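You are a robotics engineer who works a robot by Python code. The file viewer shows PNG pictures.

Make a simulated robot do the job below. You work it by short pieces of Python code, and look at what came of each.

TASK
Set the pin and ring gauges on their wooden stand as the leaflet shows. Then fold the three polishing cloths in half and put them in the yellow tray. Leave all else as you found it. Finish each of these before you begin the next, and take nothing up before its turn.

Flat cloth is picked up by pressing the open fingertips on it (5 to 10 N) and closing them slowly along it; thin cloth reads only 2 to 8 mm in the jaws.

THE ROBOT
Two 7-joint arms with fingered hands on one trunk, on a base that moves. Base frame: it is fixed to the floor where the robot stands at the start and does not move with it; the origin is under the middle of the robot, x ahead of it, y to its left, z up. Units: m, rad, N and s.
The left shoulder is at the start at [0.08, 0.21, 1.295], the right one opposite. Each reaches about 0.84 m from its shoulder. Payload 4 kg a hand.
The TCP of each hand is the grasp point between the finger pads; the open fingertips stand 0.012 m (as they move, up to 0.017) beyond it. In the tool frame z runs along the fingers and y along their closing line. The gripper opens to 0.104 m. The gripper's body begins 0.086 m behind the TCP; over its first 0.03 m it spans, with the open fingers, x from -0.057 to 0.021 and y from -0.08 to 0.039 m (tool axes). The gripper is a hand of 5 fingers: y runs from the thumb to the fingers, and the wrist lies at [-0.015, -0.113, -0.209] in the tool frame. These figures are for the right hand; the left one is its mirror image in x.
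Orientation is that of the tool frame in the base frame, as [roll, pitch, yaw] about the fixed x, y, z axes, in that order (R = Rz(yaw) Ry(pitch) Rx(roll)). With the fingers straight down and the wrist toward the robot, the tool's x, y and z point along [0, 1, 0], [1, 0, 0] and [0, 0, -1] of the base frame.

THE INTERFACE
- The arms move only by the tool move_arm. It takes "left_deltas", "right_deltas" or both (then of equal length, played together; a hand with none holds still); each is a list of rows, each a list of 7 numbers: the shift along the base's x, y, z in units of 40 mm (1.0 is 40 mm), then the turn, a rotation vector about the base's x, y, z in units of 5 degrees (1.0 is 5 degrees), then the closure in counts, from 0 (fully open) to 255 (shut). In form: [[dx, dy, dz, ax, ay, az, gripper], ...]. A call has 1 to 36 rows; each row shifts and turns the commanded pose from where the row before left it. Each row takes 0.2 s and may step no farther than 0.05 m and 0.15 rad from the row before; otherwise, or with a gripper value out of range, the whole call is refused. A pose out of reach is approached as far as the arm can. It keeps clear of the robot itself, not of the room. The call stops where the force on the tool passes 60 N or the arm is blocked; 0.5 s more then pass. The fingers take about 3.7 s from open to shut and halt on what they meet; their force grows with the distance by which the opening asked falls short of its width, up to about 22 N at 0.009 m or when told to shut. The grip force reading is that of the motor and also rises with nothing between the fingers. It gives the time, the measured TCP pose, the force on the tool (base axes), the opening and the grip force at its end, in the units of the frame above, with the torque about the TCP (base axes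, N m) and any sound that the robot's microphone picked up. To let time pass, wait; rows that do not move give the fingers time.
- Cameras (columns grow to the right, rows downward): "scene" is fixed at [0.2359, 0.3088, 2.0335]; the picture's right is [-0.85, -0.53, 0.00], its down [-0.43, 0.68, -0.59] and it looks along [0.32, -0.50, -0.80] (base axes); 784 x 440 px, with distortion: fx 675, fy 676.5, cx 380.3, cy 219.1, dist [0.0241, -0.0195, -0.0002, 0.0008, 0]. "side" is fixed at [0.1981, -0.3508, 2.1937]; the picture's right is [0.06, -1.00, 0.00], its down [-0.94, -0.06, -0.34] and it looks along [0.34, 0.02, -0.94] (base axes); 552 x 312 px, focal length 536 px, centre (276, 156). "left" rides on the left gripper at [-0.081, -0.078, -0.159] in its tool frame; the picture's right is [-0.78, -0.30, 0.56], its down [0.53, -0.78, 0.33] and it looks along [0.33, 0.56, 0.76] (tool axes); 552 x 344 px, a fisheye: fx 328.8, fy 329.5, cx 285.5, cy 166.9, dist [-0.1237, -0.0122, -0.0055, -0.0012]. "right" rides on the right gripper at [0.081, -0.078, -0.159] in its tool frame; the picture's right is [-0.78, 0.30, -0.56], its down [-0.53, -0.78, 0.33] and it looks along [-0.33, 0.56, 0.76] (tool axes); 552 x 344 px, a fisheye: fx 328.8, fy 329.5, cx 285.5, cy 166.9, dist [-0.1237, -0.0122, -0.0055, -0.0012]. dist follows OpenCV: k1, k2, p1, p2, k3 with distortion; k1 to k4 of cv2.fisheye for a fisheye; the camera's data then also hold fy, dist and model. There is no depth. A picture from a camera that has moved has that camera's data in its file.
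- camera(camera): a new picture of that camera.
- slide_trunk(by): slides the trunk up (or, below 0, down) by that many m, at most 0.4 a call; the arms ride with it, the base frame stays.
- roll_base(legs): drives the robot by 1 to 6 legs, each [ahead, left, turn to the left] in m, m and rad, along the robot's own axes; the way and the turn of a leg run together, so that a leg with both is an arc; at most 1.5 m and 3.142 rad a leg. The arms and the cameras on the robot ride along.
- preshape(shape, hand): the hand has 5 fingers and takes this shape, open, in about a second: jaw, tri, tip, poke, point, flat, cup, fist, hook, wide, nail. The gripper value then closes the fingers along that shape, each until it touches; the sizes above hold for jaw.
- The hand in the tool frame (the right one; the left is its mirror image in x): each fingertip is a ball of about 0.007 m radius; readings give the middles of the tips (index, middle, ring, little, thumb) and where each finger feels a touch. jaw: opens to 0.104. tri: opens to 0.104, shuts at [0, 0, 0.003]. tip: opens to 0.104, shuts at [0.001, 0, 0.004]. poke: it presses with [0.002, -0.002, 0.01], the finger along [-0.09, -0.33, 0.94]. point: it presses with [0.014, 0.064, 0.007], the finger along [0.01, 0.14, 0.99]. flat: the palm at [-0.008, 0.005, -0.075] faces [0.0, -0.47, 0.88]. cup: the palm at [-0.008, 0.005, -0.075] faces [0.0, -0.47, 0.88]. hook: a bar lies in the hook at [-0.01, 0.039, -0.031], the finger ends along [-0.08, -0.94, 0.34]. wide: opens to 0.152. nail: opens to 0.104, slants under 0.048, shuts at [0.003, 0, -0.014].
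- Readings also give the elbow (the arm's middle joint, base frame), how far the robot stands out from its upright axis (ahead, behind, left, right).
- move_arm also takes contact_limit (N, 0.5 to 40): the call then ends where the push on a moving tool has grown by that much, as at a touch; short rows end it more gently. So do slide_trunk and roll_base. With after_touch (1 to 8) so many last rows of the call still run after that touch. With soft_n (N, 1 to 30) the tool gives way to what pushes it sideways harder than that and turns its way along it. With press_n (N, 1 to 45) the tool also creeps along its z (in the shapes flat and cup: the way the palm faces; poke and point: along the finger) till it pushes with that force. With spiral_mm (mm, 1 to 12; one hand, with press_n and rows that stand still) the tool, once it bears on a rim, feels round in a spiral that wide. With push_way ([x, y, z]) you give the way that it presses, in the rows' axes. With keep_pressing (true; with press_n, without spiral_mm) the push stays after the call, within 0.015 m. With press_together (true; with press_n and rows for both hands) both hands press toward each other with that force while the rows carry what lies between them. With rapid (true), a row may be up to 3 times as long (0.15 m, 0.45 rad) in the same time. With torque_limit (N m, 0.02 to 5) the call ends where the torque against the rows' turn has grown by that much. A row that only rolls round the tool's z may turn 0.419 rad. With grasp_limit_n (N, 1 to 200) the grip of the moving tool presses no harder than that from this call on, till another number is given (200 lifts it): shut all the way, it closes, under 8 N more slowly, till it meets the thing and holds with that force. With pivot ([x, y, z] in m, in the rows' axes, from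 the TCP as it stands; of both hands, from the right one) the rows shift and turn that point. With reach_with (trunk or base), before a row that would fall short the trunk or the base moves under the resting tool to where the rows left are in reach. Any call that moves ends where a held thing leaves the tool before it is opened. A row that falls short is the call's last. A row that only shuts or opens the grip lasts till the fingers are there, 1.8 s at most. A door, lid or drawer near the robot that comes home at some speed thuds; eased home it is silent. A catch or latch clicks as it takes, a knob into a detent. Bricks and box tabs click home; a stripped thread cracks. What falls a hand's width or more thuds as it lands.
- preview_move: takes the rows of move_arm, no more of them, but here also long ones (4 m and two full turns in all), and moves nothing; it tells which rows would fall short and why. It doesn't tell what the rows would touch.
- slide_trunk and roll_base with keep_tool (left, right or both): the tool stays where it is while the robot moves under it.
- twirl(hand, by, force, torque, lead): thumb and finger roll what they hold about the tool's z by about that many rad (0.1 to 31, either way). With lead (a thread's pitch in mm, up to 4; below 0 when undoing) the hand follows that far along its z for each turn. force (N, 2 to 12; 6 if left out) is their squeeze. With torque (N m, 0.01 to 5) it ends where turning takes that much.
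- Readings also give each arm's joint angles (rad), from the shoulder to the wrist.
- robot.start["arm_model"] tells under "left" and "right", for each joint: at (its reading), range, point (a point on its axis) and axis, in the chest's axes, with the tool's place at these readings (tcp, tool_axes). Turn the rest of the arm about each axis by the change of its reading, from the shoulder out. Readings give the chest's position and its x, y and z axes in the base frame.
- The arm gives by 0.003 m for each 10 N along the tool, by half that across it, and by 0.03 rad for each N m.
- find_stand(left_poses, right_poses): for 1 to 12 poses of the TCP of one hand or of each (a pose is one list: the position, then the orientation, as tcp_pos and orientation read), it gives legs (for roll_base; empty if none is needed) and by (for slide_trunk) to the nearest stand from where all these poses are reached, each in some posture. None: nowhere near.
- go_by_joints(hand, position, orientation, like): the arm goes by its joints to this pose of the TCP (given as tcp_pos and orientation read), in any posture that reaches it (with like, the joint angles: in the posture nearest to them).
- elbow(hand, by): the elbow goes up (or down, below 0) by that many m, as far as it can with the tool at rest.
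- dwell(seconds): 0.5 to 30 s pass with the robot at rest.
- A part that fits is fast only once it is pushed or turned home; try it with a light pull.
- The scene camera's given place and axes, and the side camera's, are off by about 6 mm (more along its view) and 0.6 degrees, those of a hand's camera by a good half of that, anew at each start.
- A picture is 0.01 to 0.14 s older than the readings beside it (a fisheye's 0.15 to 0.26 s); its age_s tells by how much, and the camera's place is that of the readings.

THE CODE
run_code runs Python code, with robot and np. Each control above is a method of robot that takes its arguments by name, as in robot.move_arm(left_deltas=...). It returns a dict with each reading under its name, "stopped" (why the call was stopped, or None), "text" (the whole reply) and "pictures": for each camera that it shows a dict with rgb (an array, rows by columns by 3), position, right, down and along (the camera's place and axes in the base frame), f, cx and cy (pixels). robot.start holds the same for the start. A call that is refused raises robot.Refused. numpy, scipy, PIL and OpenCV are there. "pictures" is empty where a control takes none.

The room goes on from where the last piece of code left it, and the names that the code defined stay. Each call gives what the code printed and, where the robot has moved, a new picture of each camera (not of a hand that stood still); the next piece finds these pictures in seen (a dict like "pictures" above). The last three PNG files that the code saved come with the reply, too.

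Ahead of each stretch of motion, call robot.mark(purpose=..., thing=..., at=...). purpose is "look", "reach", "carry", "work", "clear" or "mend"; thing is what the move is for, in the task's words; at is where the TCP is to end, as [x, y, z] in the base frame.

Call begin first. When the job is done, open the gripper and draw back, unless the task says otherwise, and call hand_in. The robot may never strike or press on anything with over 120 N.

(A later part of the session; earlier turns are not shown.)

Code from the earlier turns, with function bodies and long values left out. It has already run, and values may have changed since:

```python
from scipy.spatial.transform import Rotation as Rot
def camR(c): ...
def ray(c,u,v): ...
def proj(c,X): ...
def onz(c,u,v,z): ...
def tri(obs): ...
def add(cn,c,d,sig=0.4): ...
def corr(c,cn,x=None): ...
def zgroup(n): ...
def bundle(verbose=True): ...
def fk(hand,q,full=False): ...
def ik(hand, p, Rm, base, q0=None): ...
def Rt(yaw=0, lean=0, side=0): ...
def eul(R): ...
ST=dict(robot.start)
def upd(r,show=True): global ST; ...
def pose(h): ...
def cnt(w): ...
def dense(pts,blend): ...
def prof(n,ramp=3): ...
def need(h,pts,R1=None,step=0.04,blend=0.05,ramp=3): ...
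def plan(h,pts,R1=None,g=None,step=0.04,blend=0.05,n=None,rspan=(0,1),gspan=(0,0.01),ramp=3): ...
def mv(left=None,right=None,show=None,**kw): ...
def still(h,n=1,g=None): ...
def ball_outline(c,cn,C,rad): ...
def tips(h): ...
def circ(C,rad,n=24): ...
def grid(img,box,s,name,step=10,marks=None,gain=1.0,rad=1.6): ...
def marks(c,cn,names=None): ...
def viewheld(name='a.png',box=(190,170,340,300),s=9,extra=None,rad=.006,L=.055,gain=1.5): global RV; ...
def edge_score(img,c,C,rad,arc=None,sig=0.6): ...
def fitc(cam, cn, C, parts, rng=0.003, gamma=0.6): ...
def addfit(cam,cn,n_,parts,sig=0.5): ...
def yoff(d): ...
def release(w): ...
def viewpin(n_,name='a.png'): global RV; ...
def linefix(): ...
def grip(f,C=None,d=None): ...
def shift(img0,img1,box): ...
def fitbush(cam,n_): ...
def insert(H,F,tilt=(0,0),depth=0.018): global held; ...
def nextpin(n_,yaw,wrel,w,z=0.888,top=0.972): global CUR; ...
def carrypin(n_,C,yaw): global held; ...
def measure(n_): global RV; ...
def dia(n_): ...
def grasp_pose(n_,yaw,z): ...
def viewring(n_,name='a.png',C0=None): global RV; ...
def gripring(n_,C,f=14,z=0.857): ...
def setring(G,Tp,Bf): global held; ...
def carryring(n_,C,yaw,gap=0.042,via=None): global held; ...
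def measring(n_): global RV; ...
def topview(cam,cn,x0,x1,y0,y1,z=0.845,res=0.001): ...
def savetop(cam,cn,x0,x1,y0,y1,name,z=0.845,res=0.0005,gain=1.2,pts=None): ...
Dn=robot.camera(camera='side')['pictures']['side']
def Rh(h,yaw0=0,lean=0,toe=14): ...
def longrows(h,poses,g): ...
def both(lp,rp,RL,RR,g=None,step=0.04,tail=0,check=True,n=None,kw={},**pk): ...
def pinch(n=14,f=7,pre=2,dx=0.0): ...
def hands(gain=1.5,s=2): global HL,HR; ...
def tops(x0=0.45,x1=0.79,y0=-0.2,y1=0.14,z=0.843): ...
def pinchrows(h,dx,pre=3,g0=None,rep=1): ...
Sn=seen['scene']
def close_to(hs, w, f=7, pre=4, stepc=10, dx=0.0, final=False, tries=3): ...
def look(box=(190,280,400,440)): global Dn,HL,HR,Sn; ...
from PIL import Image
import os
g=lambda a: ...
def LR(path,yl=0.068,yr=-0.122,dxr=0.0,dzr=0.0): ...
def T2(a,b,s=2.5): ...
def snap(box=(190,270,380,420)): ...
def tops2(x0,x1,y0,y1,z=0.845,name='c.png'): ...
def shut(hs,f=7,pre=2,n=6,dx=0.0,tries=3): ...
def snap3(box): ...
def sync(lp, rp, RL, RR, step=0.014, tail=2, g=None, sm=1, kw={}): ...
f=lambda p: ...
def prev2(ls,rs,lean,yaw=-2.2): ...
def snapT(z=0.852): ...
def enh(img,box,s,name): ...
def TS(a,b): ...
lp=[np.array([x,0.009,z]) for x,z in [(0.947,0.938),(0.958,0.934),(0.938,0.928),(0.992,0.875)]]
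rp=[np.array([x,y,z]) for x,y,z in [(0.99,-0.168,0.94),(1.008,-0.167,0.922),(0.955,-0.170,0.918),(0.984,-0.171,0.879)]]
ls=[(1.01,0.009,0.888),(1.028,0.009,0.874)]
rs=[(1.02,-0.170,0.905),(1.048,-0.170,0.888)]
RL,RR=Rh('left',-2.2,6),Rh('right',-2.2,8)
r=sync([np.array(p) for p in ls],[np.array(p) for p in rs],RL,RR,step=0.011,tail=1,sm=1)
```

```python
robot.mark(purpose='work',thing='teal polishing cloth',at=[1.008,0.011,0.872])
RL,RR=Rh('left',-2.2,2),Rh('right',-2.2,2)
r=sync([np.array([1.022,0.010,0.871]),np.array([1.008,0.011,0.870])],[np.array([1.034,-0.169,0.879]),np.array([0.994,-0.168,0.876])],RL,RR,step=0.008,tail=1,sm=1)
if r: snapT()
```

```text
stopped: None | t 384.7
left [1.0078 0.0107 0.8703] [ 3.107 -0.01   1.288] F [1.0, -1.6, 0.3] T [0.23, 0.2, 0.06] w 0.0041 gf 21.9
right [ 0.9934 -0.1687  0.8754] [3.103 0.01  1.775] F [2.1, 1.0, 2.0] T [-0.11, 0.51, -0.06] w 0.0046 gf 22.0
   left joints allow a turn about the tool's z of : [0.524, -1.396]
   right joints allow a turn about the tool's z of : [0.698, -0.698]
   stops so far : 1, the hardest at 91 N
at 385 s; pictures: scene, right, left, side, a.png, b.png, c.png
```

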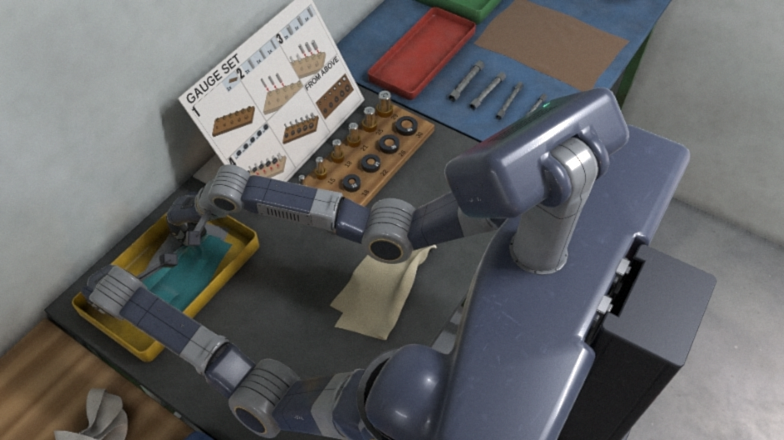

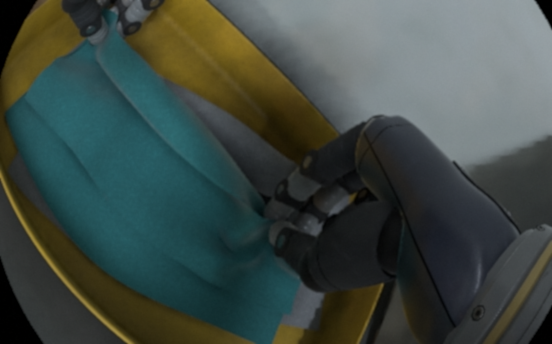

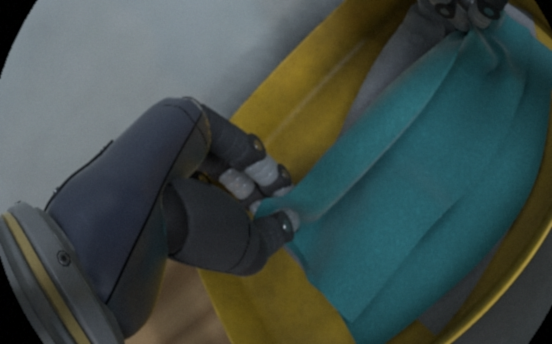

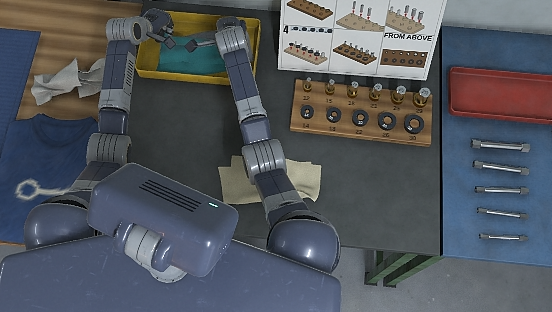

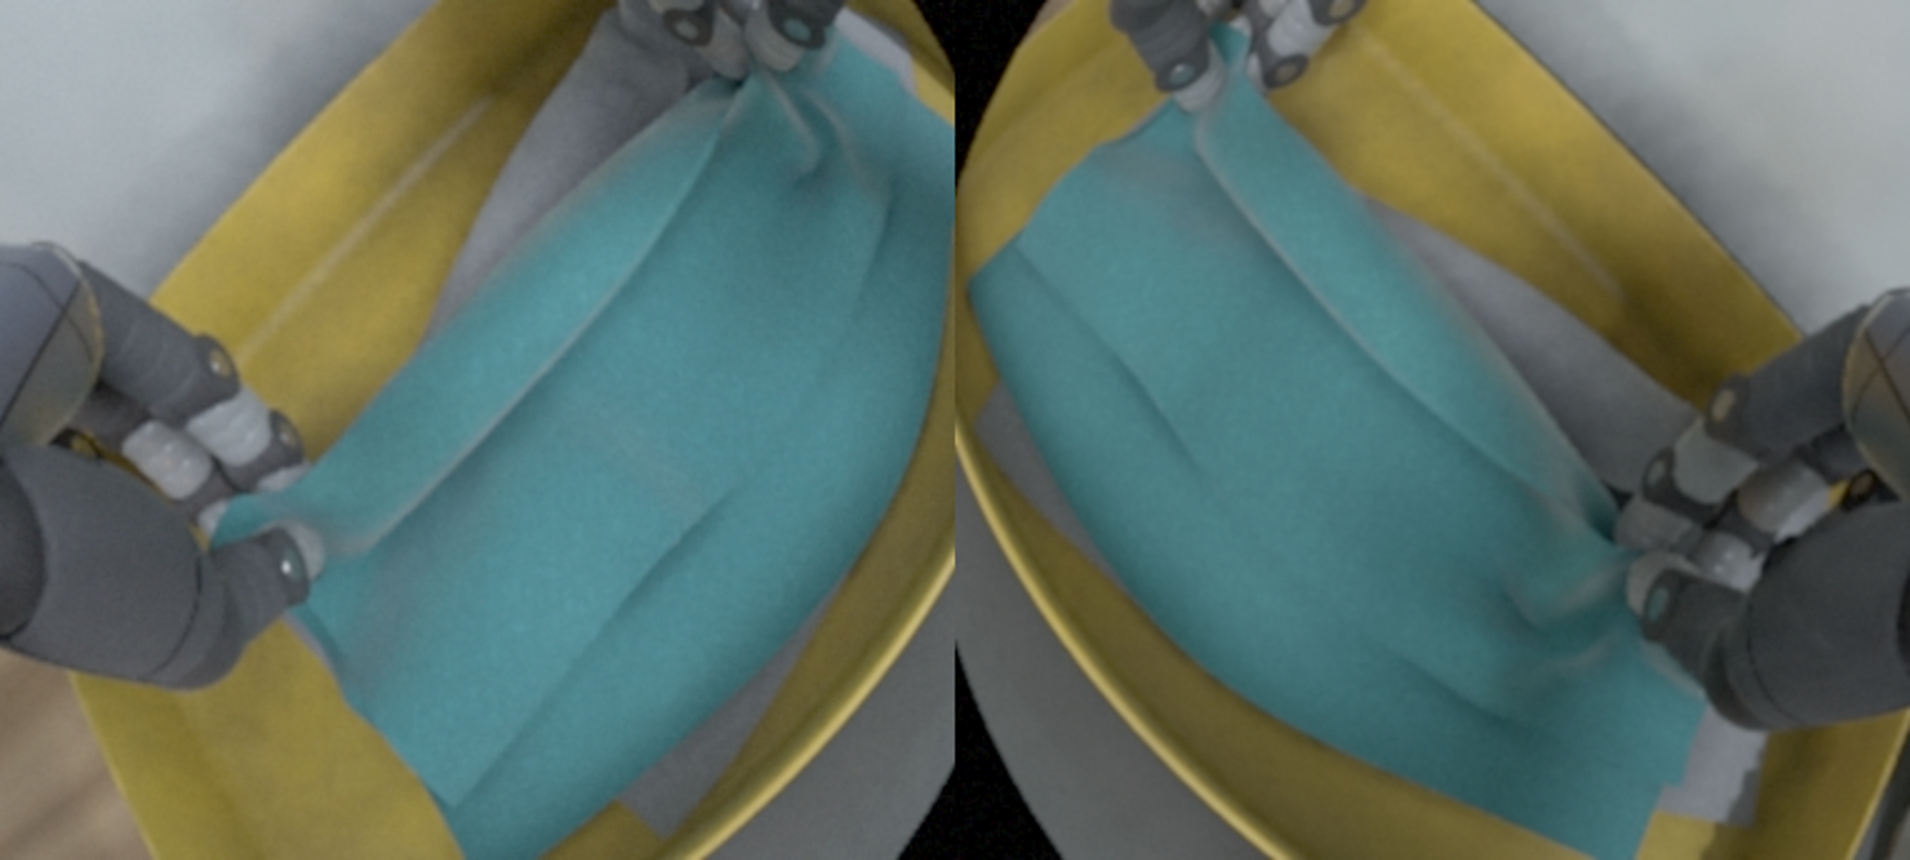

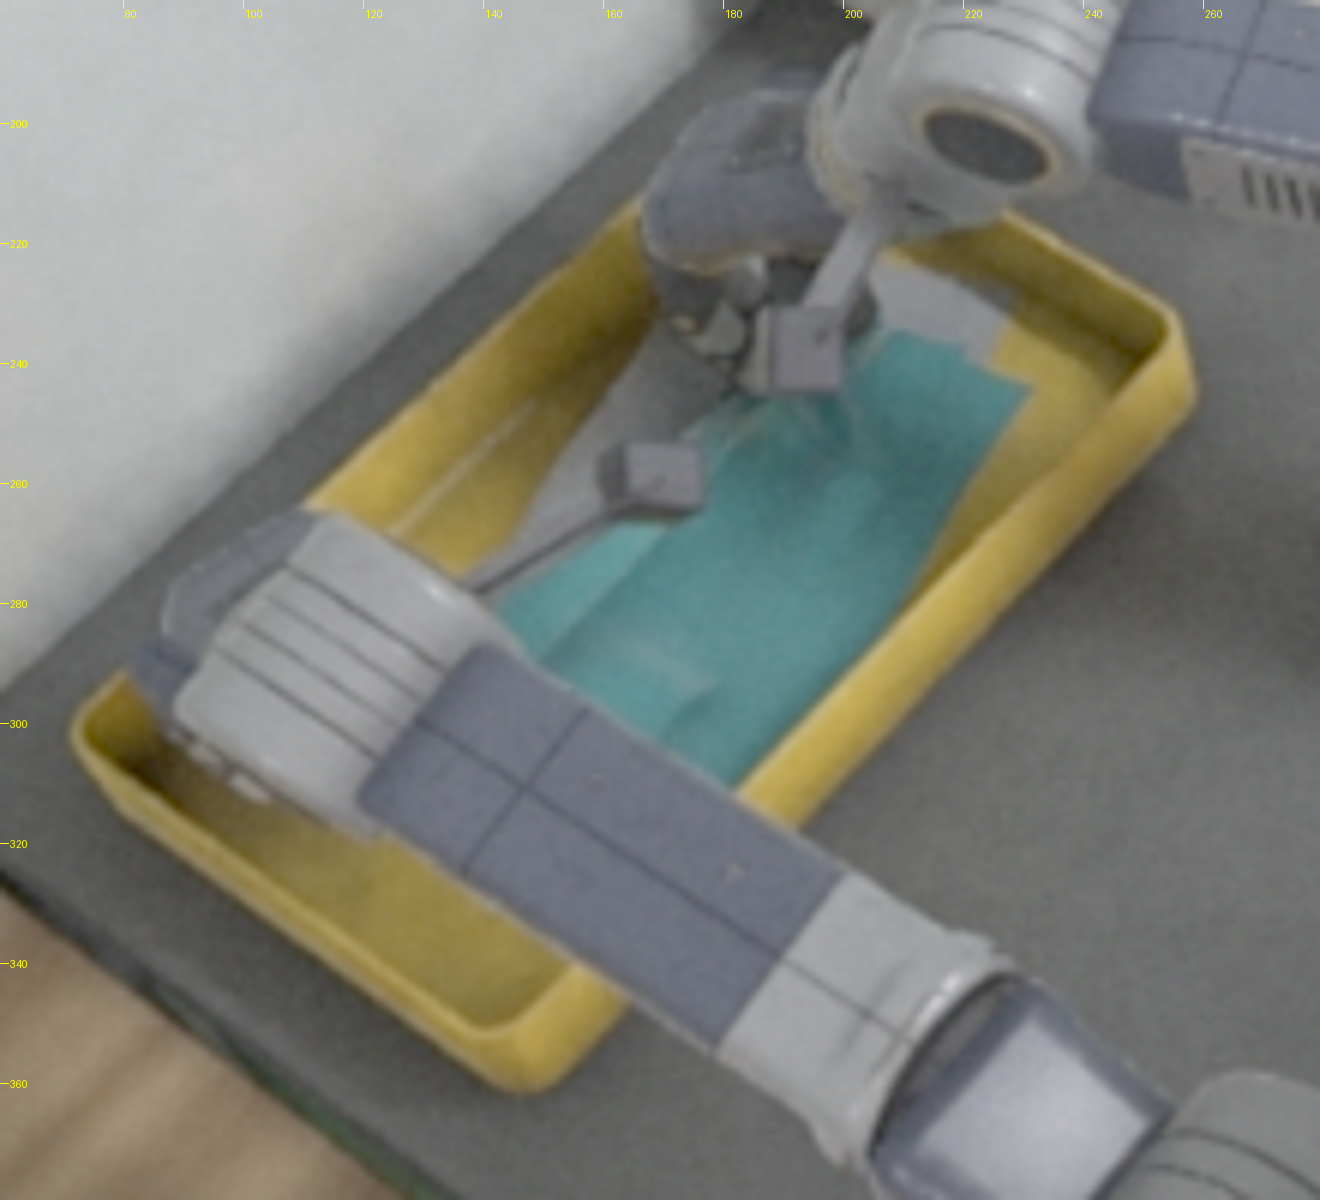

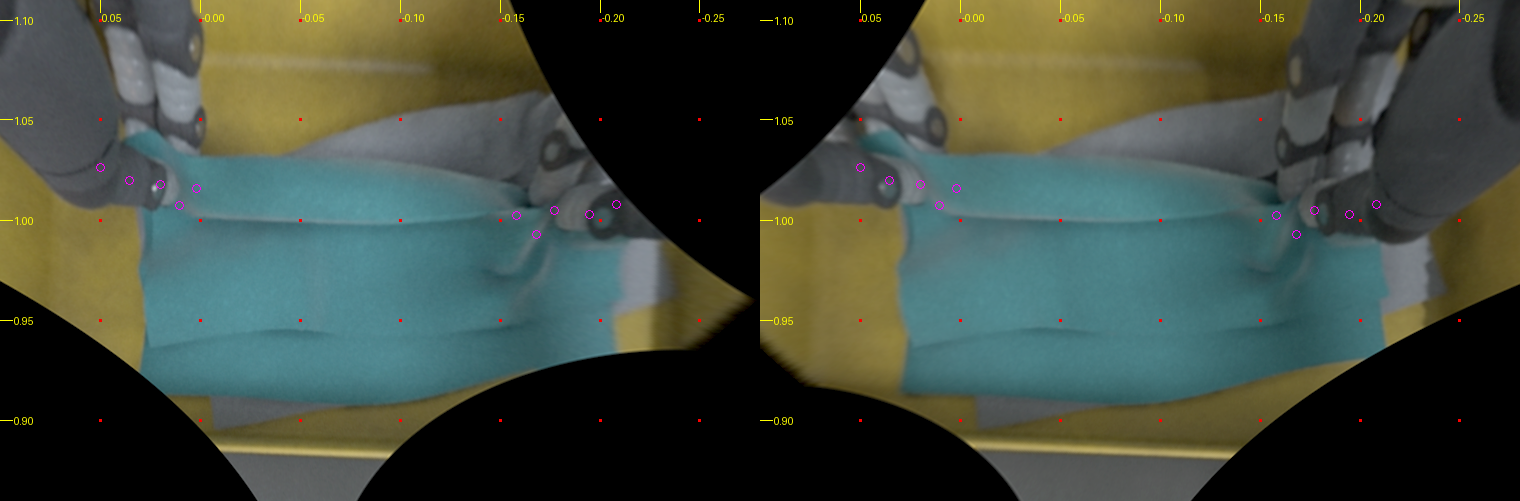

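```python
robot.mark(purpose='work',thing='teal polishing cloth',at=[0.994,0.011,0.87])
r=sync([np.array([0.994,0.011,0.870])],[np.array([0.973,-0.168,0.875])],RL,RR,step=0.008,tail=1,sm=0)
if r: snapT()
```

```text
stopped: None | t 386.2
left [0.9946 0.0112 0.8698] [ 3.114 -0.004  1.288] F [0.4, -1.4, 0.7] T [0.22, 0.15, 0.13] w 0.0041 gf 22.1
right [ 0.9728 -0.1675  0.8752] [3.107 0.003 1.775] F [2.2, 0.4, 0.8] T [0.0, 0.24, 0.08] w 0.0046 gf 22.1
   left joints allow a turn about the tool's z of : [0.698, -1.396]
   right joints allow a turn about the tool's z of : [0.873, -0.873]
   stops so far : 1, the hardest at 91 N
at 386 s; pictures: scene, right, left, side, a.png, b.png, c.png
```

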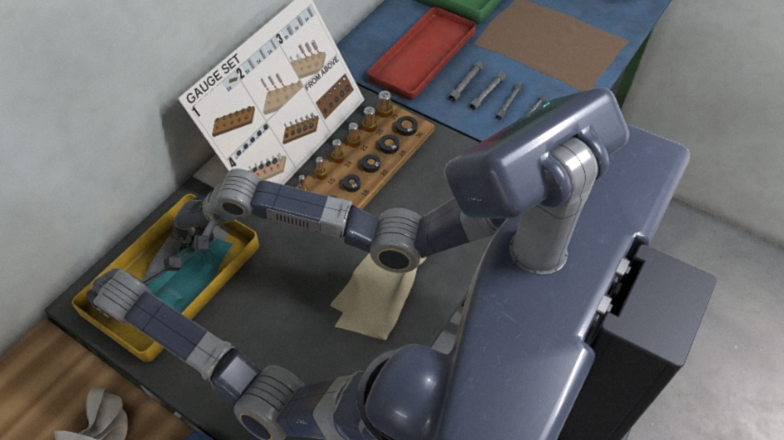

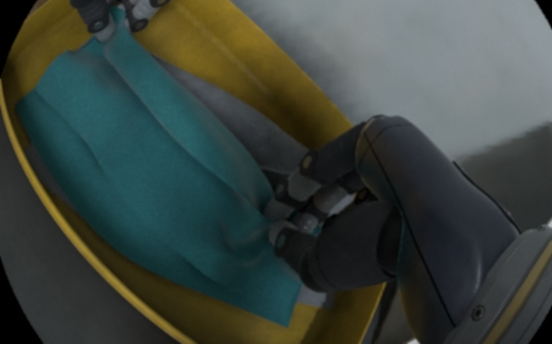

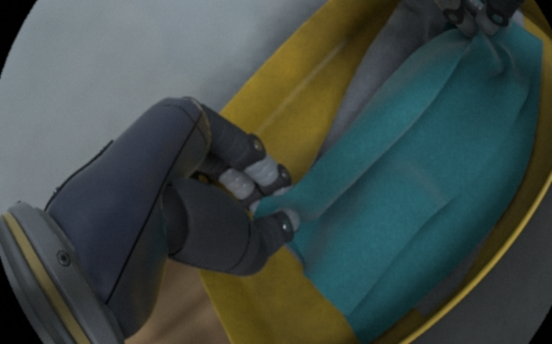

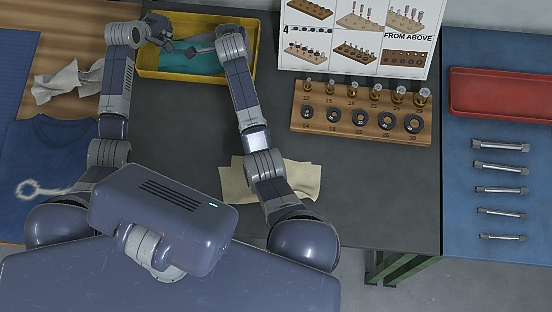

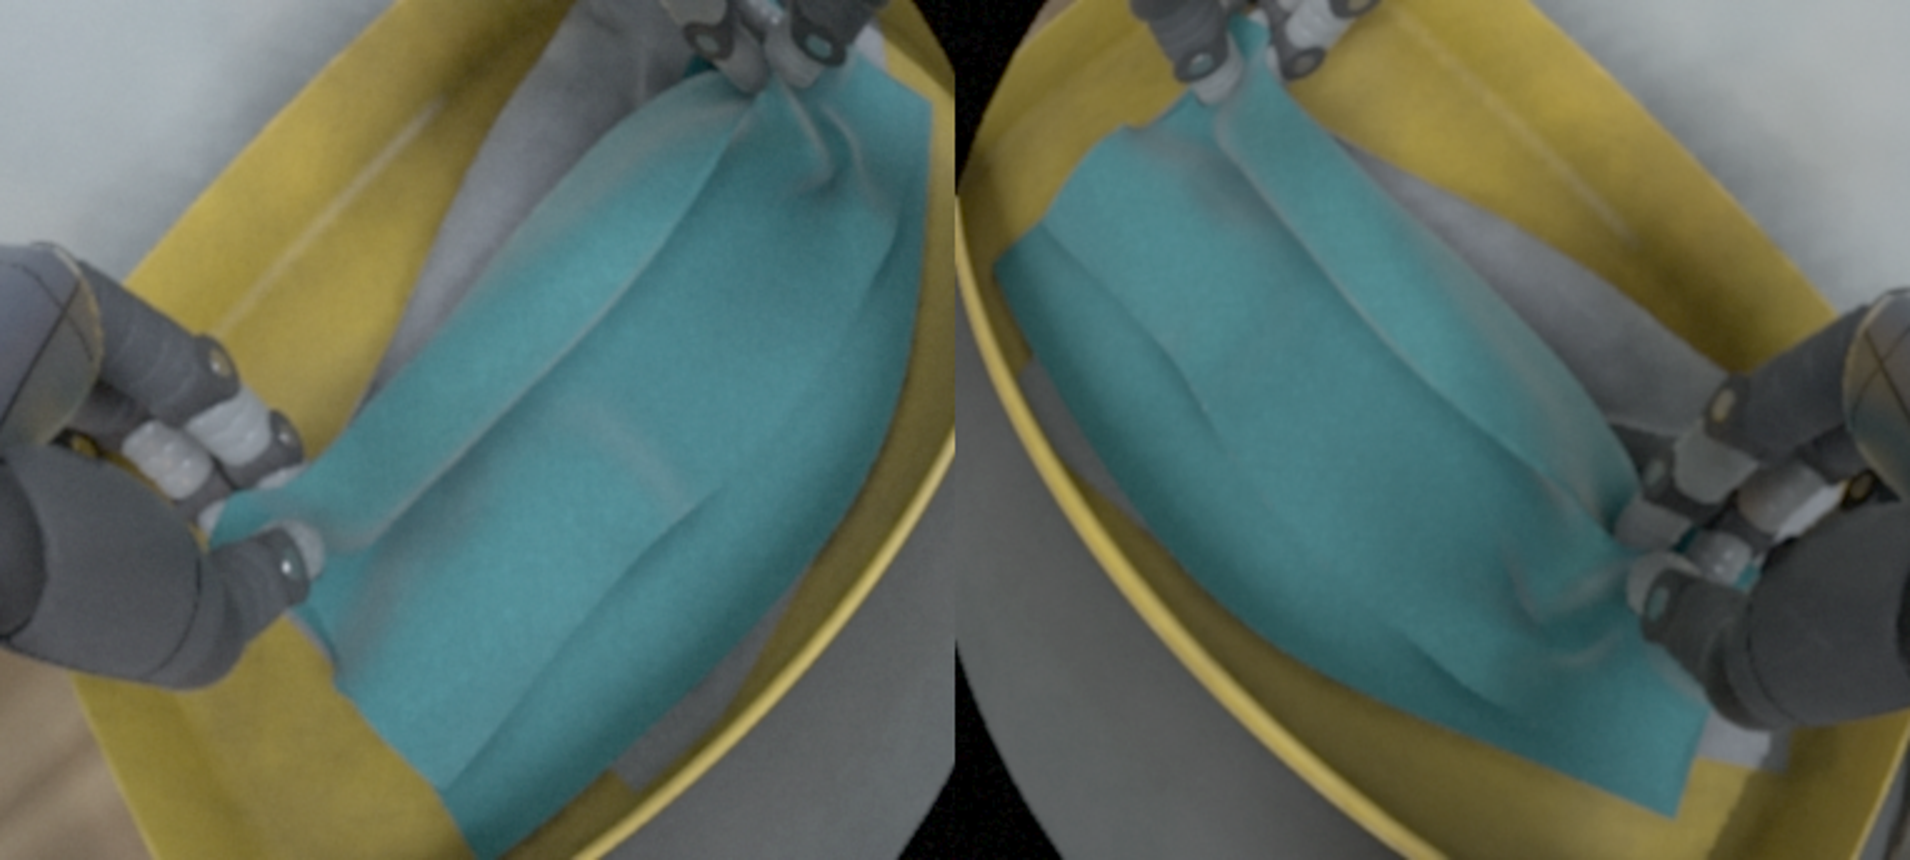

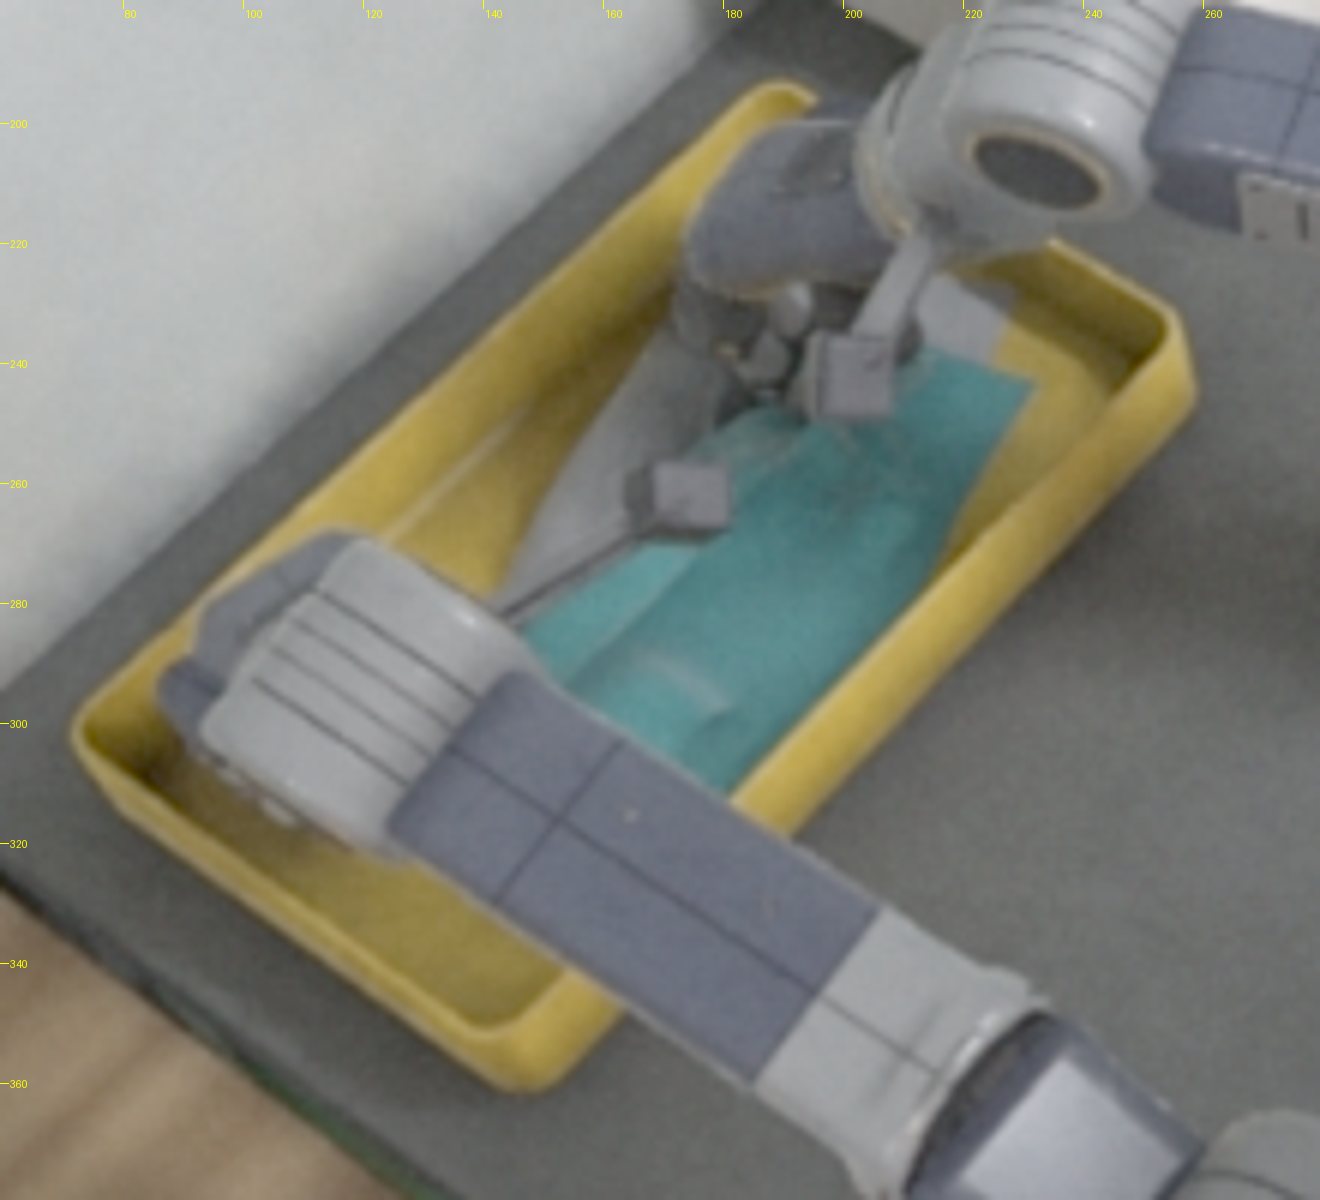

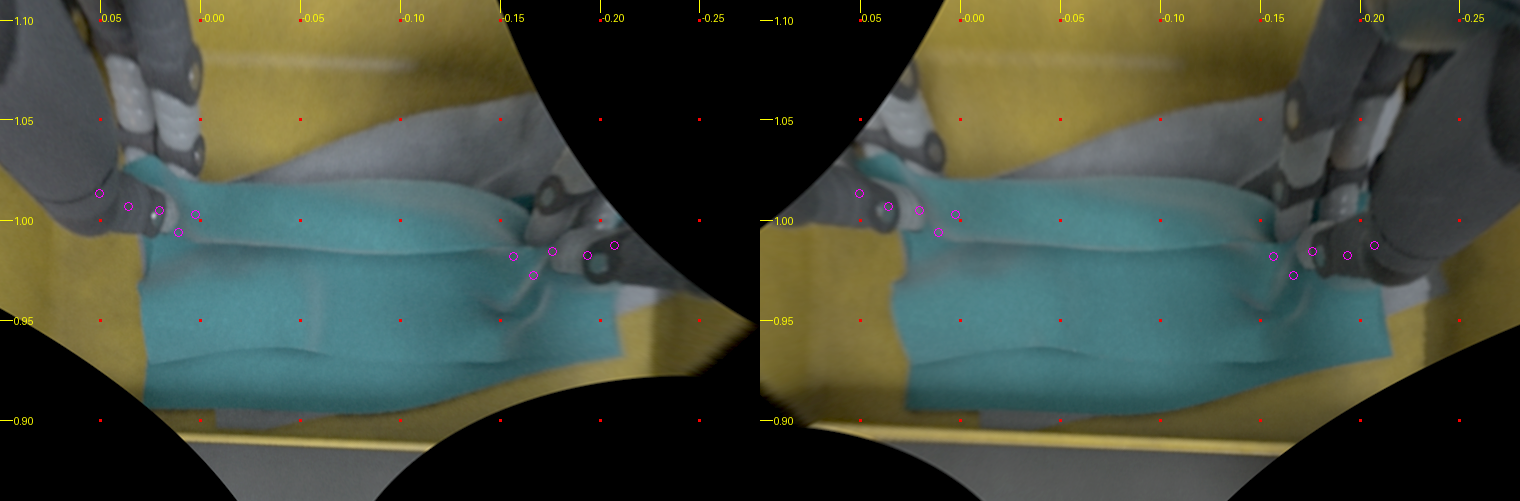

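```python
robot.mark(purpose='clear',thing='teal polishing cloth',at=[1.0,0.011,0.965])
pl,_=pose('left'); pr,_=pose('right')
op=[[0.06,0,0.0,0,0,0,185]]*5
ll=op+[[0.12,0,0.12,0,0,0,178],[0.14,0,0.2,0,0,0,178],[0.08,0,0.4,0,0,0,178],[-0.1,0,0.6,0,0,0,178],[-0.3,0,0.6,0,0,0,178],[-0.25,0,0.35,0,0,0,178]]
rr=op+[[0.1,0,0.12,0,0,0,178],[0.1,-0.02,0.2,0,0,0,178],[0.05,-0.05,0.4,0,0,0,178],[0,-0.08,0.55,0,0,0,178],[-0.1,-0.08,0.55,0,0,0,178],[-0.1,-0.05,0.3,0,0,0,178]]
t=robot.preview_move(left_deltas=ll,right_deltas=rr)['text']; print(t[:200])
if t.startswith('every row'):
    mv(ll,rr); snapT()
```

```text
every row is in reach
left fingertips at the last pose, as now bent (base frame): [[1.002, 0.002, 0.957], [1.004, 0.02, 0.958], [1.006, 0.036, 0.96], [1.012, 0.05, 0.974], [0.992, 0.011, 0.961]]
right
stopped: None | t 388.9
left [0.993  0.0113 0.9604] [ 3.112 -0.004  1.288] F [1.0, -0.7, 0.5] T [0.15, 0.15, -0.03] w 0.0324 gf 0.0
right [ 0.9865 -0.1784  0.9607] [3.108 0.003 1.773] F [0.9, 0.2, 0.9] T [0.14, 0.1, -0.1] w 0.0312 gf 0.2
   left joints allow a turn about the tool's z of : [0.873, -1.571]
   right joints allow a turn about the tool's z of : [0.873, -0.873]
   stops so far : 1, the hardest at 91 N
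at 389 s; pictures: scene, right, left, side, a.png, b.png, c.png
```

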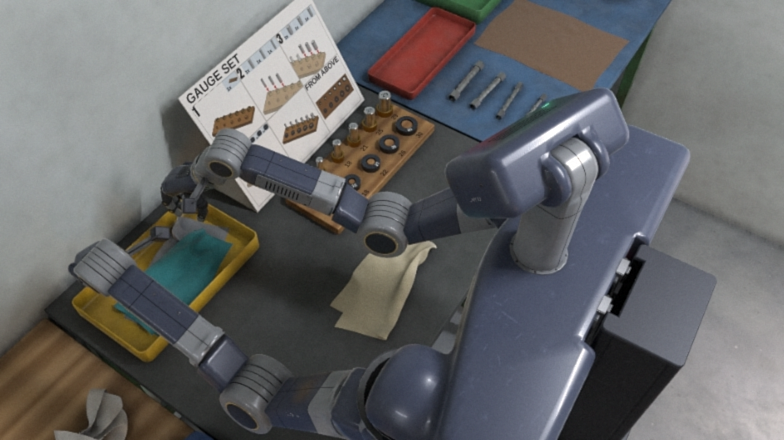

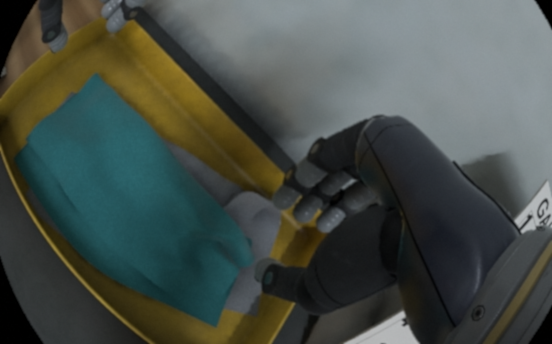

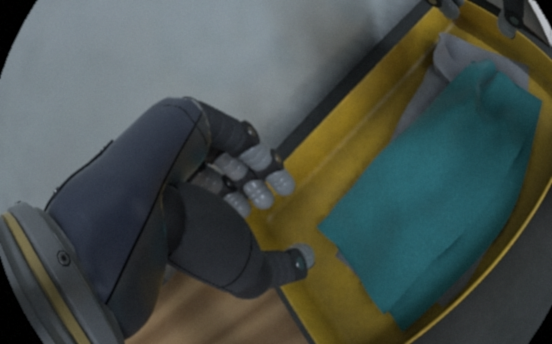

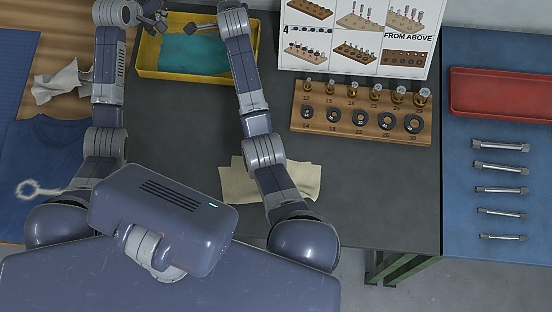

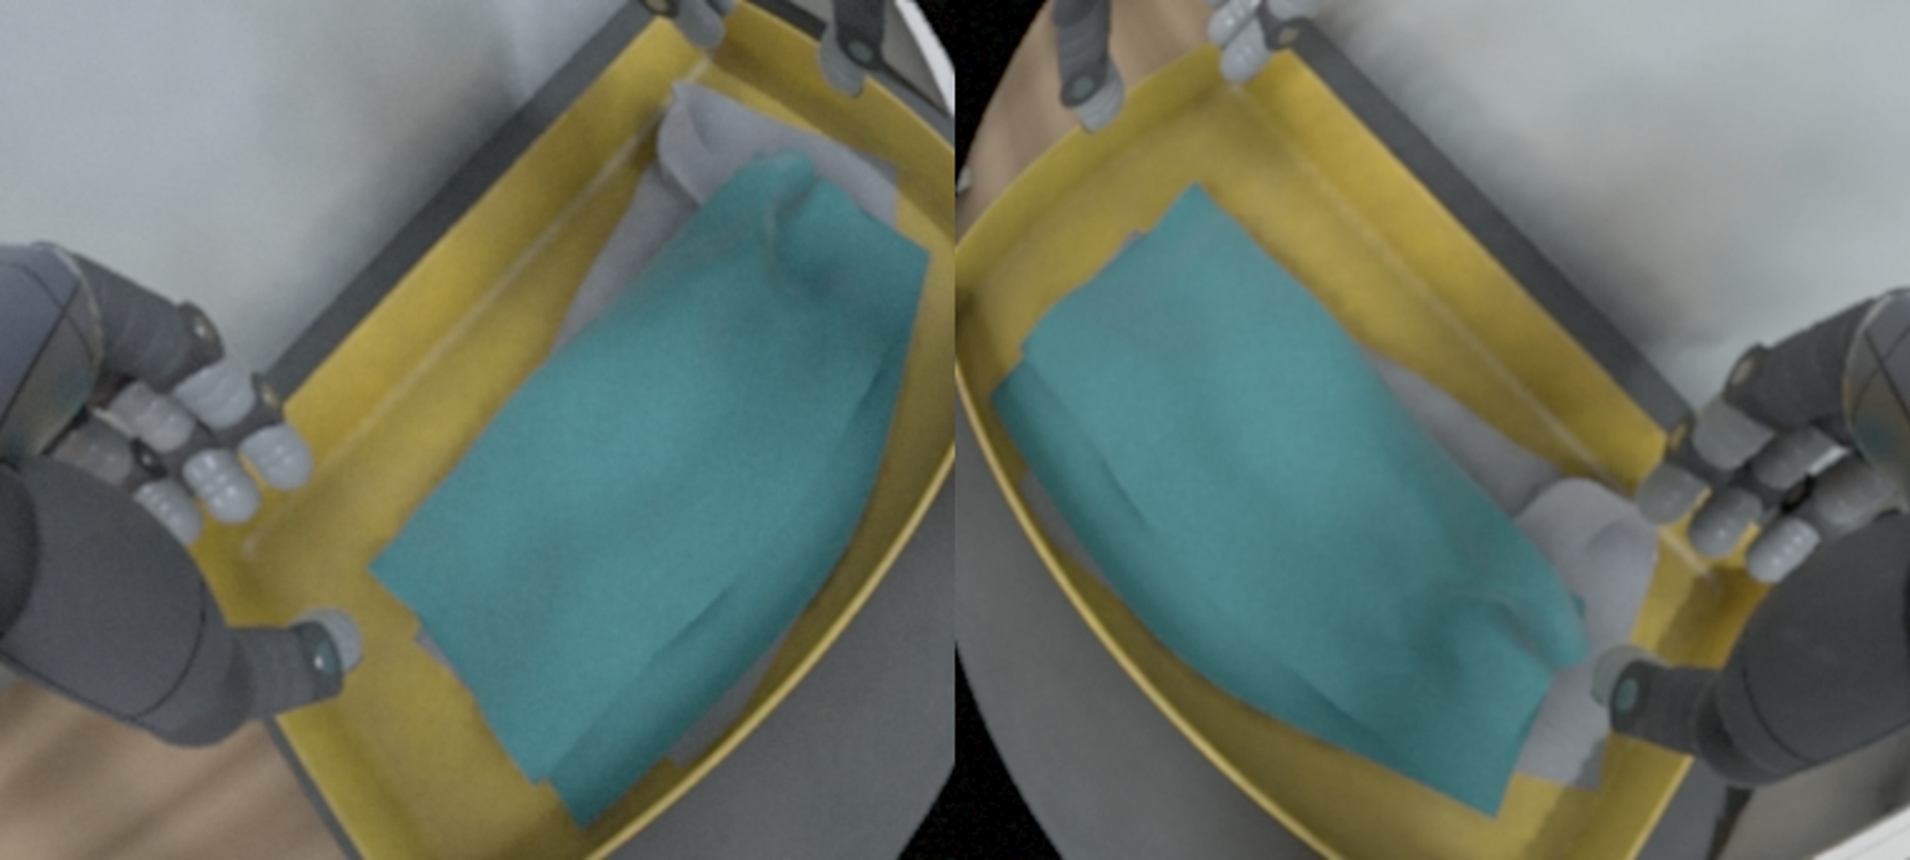

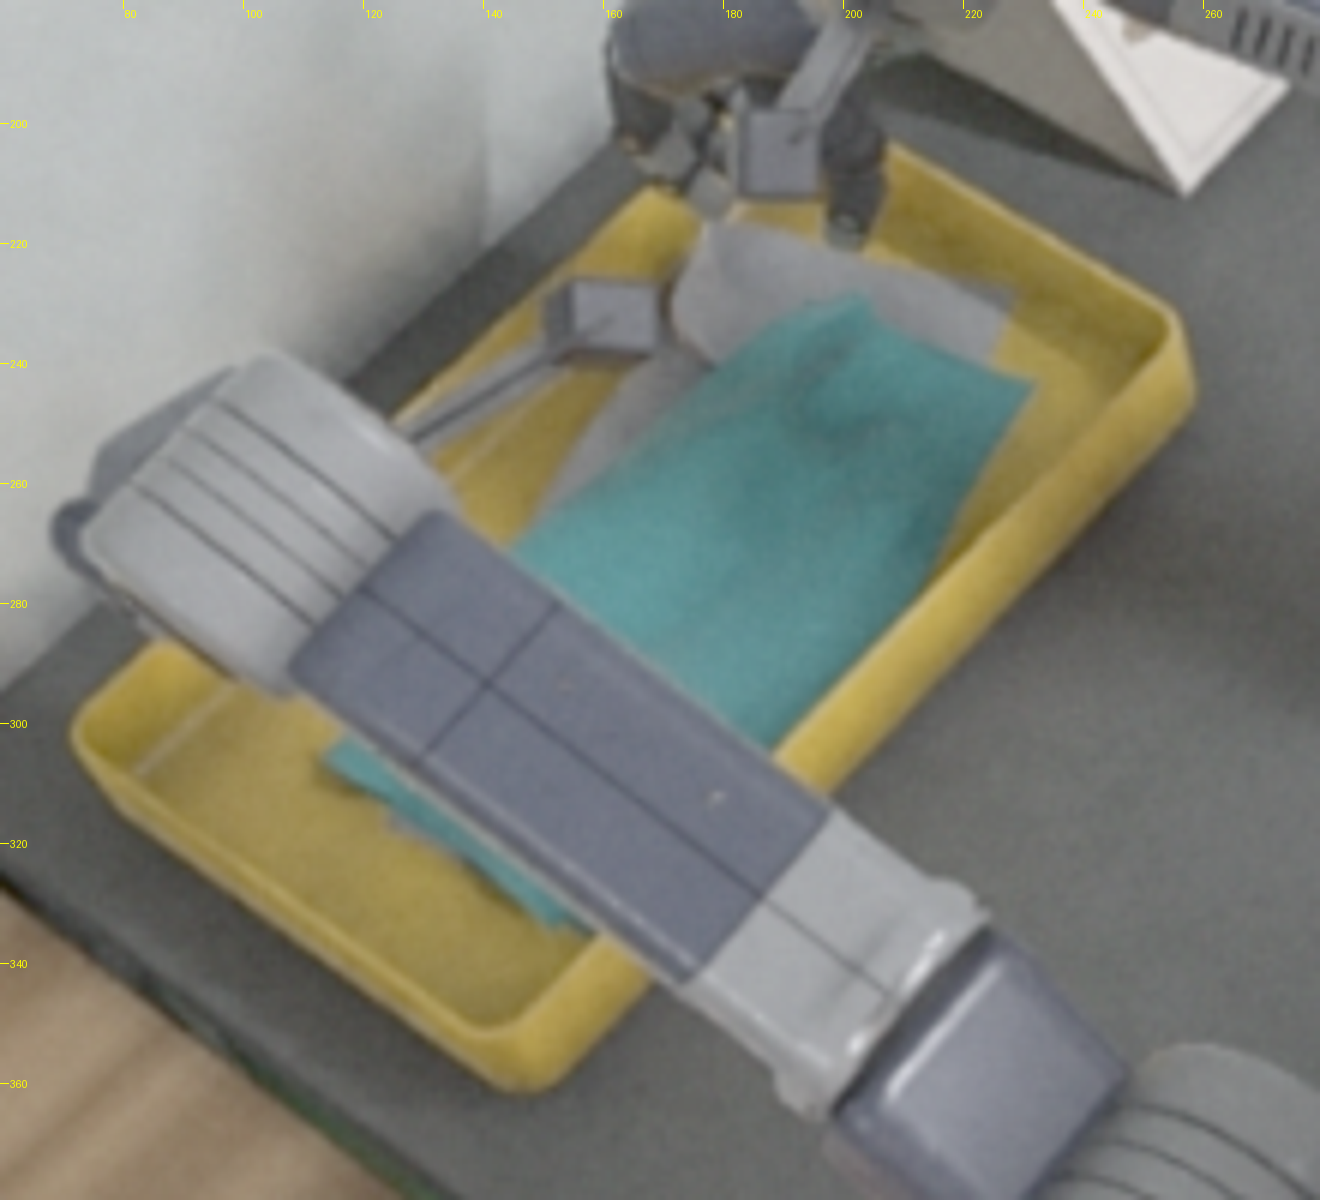

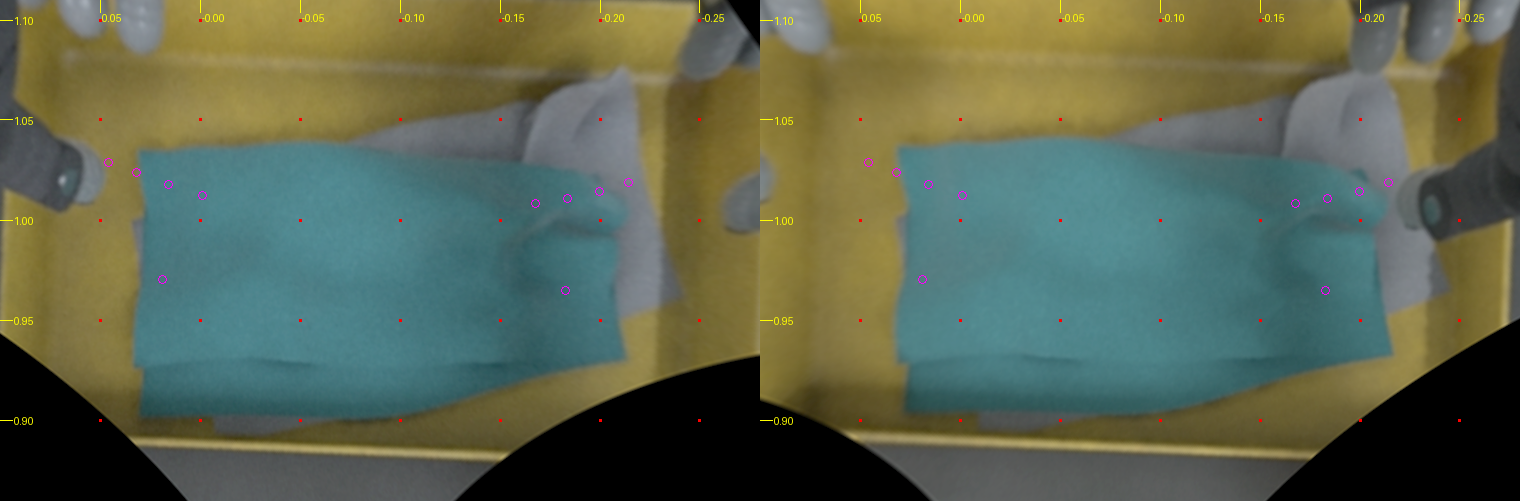

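```python
savetop(Sn,'scene',0.48,0.74,-0.50,-0.12,'t1.png',z=0.846,gain=1.3); savetop(Dn,'side',0.48,0.74,-0.50,-0.12,'t2.png',z=0.846,gain=1.3)
Image.fromarray(np.hstack([np.array(Image.open('t1.png')),np.array(Image.open('t2.png'))])).save('c.png'); os.remove('t1.png'); os.remove('t2.png')
for n_ in ('a.png','b.png'): os.remove(n_)
for yaw in (0,-8):
  for ln in (2,-8):
    ls=[(0.85,-0.06,0.97),(0.70,-0.15,0.96),(0.56,-0.215,0.94),(0.555,-0.215,0.856)]
    rs=[(0.85,-0.25,0.97),(0.70,-0.34,0.96),(0.575,-0.40,0.94),(0.575,-0.40,0.856)]
    print(yaw,ln,prev2(ls,rs,ln,yaw))
def P6(p,R): return list(p)+list(Rot.from_matrix(R).as_euler('xyz'))
r=robot.find_stand(left_poses=[P6((0.555,-0.215,0.856),Rh('left',0,2)),P6((0.56,-0.215,1.02),Rh('left',0,2))],right_poses=[P6((0.575,-0.40,0.856),Rh('right',0,2)),P6((0.575,-0.40,1.04),Rh('right',0,2))])
print(r['text'])
print({k:ST[k] for k in ST if 'elbow' in k or 'chest' in k or 'base' in k})
```

```text
0 2 right hand would fall short: row 3 (row 3: the arm would meet the robot's body; short by 0.029 m and 0.0 rad; another posture of the arm reaches the last pose; with reach_with the robot looks for a place from which the rows are in reach) | left 
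0 -8 every row is in reach | left 
-8 2 right hand would fall short: row 3, 4 (row 3: the arm would meet the robot's body; short by 0.041 m and 0.0 rad; another posture of the arm reaches the last pose; with reach_with the robot looks for a place from which the rows are in reach) | left 
-8 -8 every row is in reach | left 
legs: []
by: 0.2
{'left_elbow': [0.606, 0.062, 1.041], 'right_elbow': [0.601, -0.301, 1.057], 'chest position': [0.2858, -0.1795, 1.2146], 'chest axes': [[1.0, -0.005, -0.0036], [0.005, 1.0, -0.0006], [0.0036, 0.0006, 1.0]]}
at 389 s; pictures: scene, side, c.png
```

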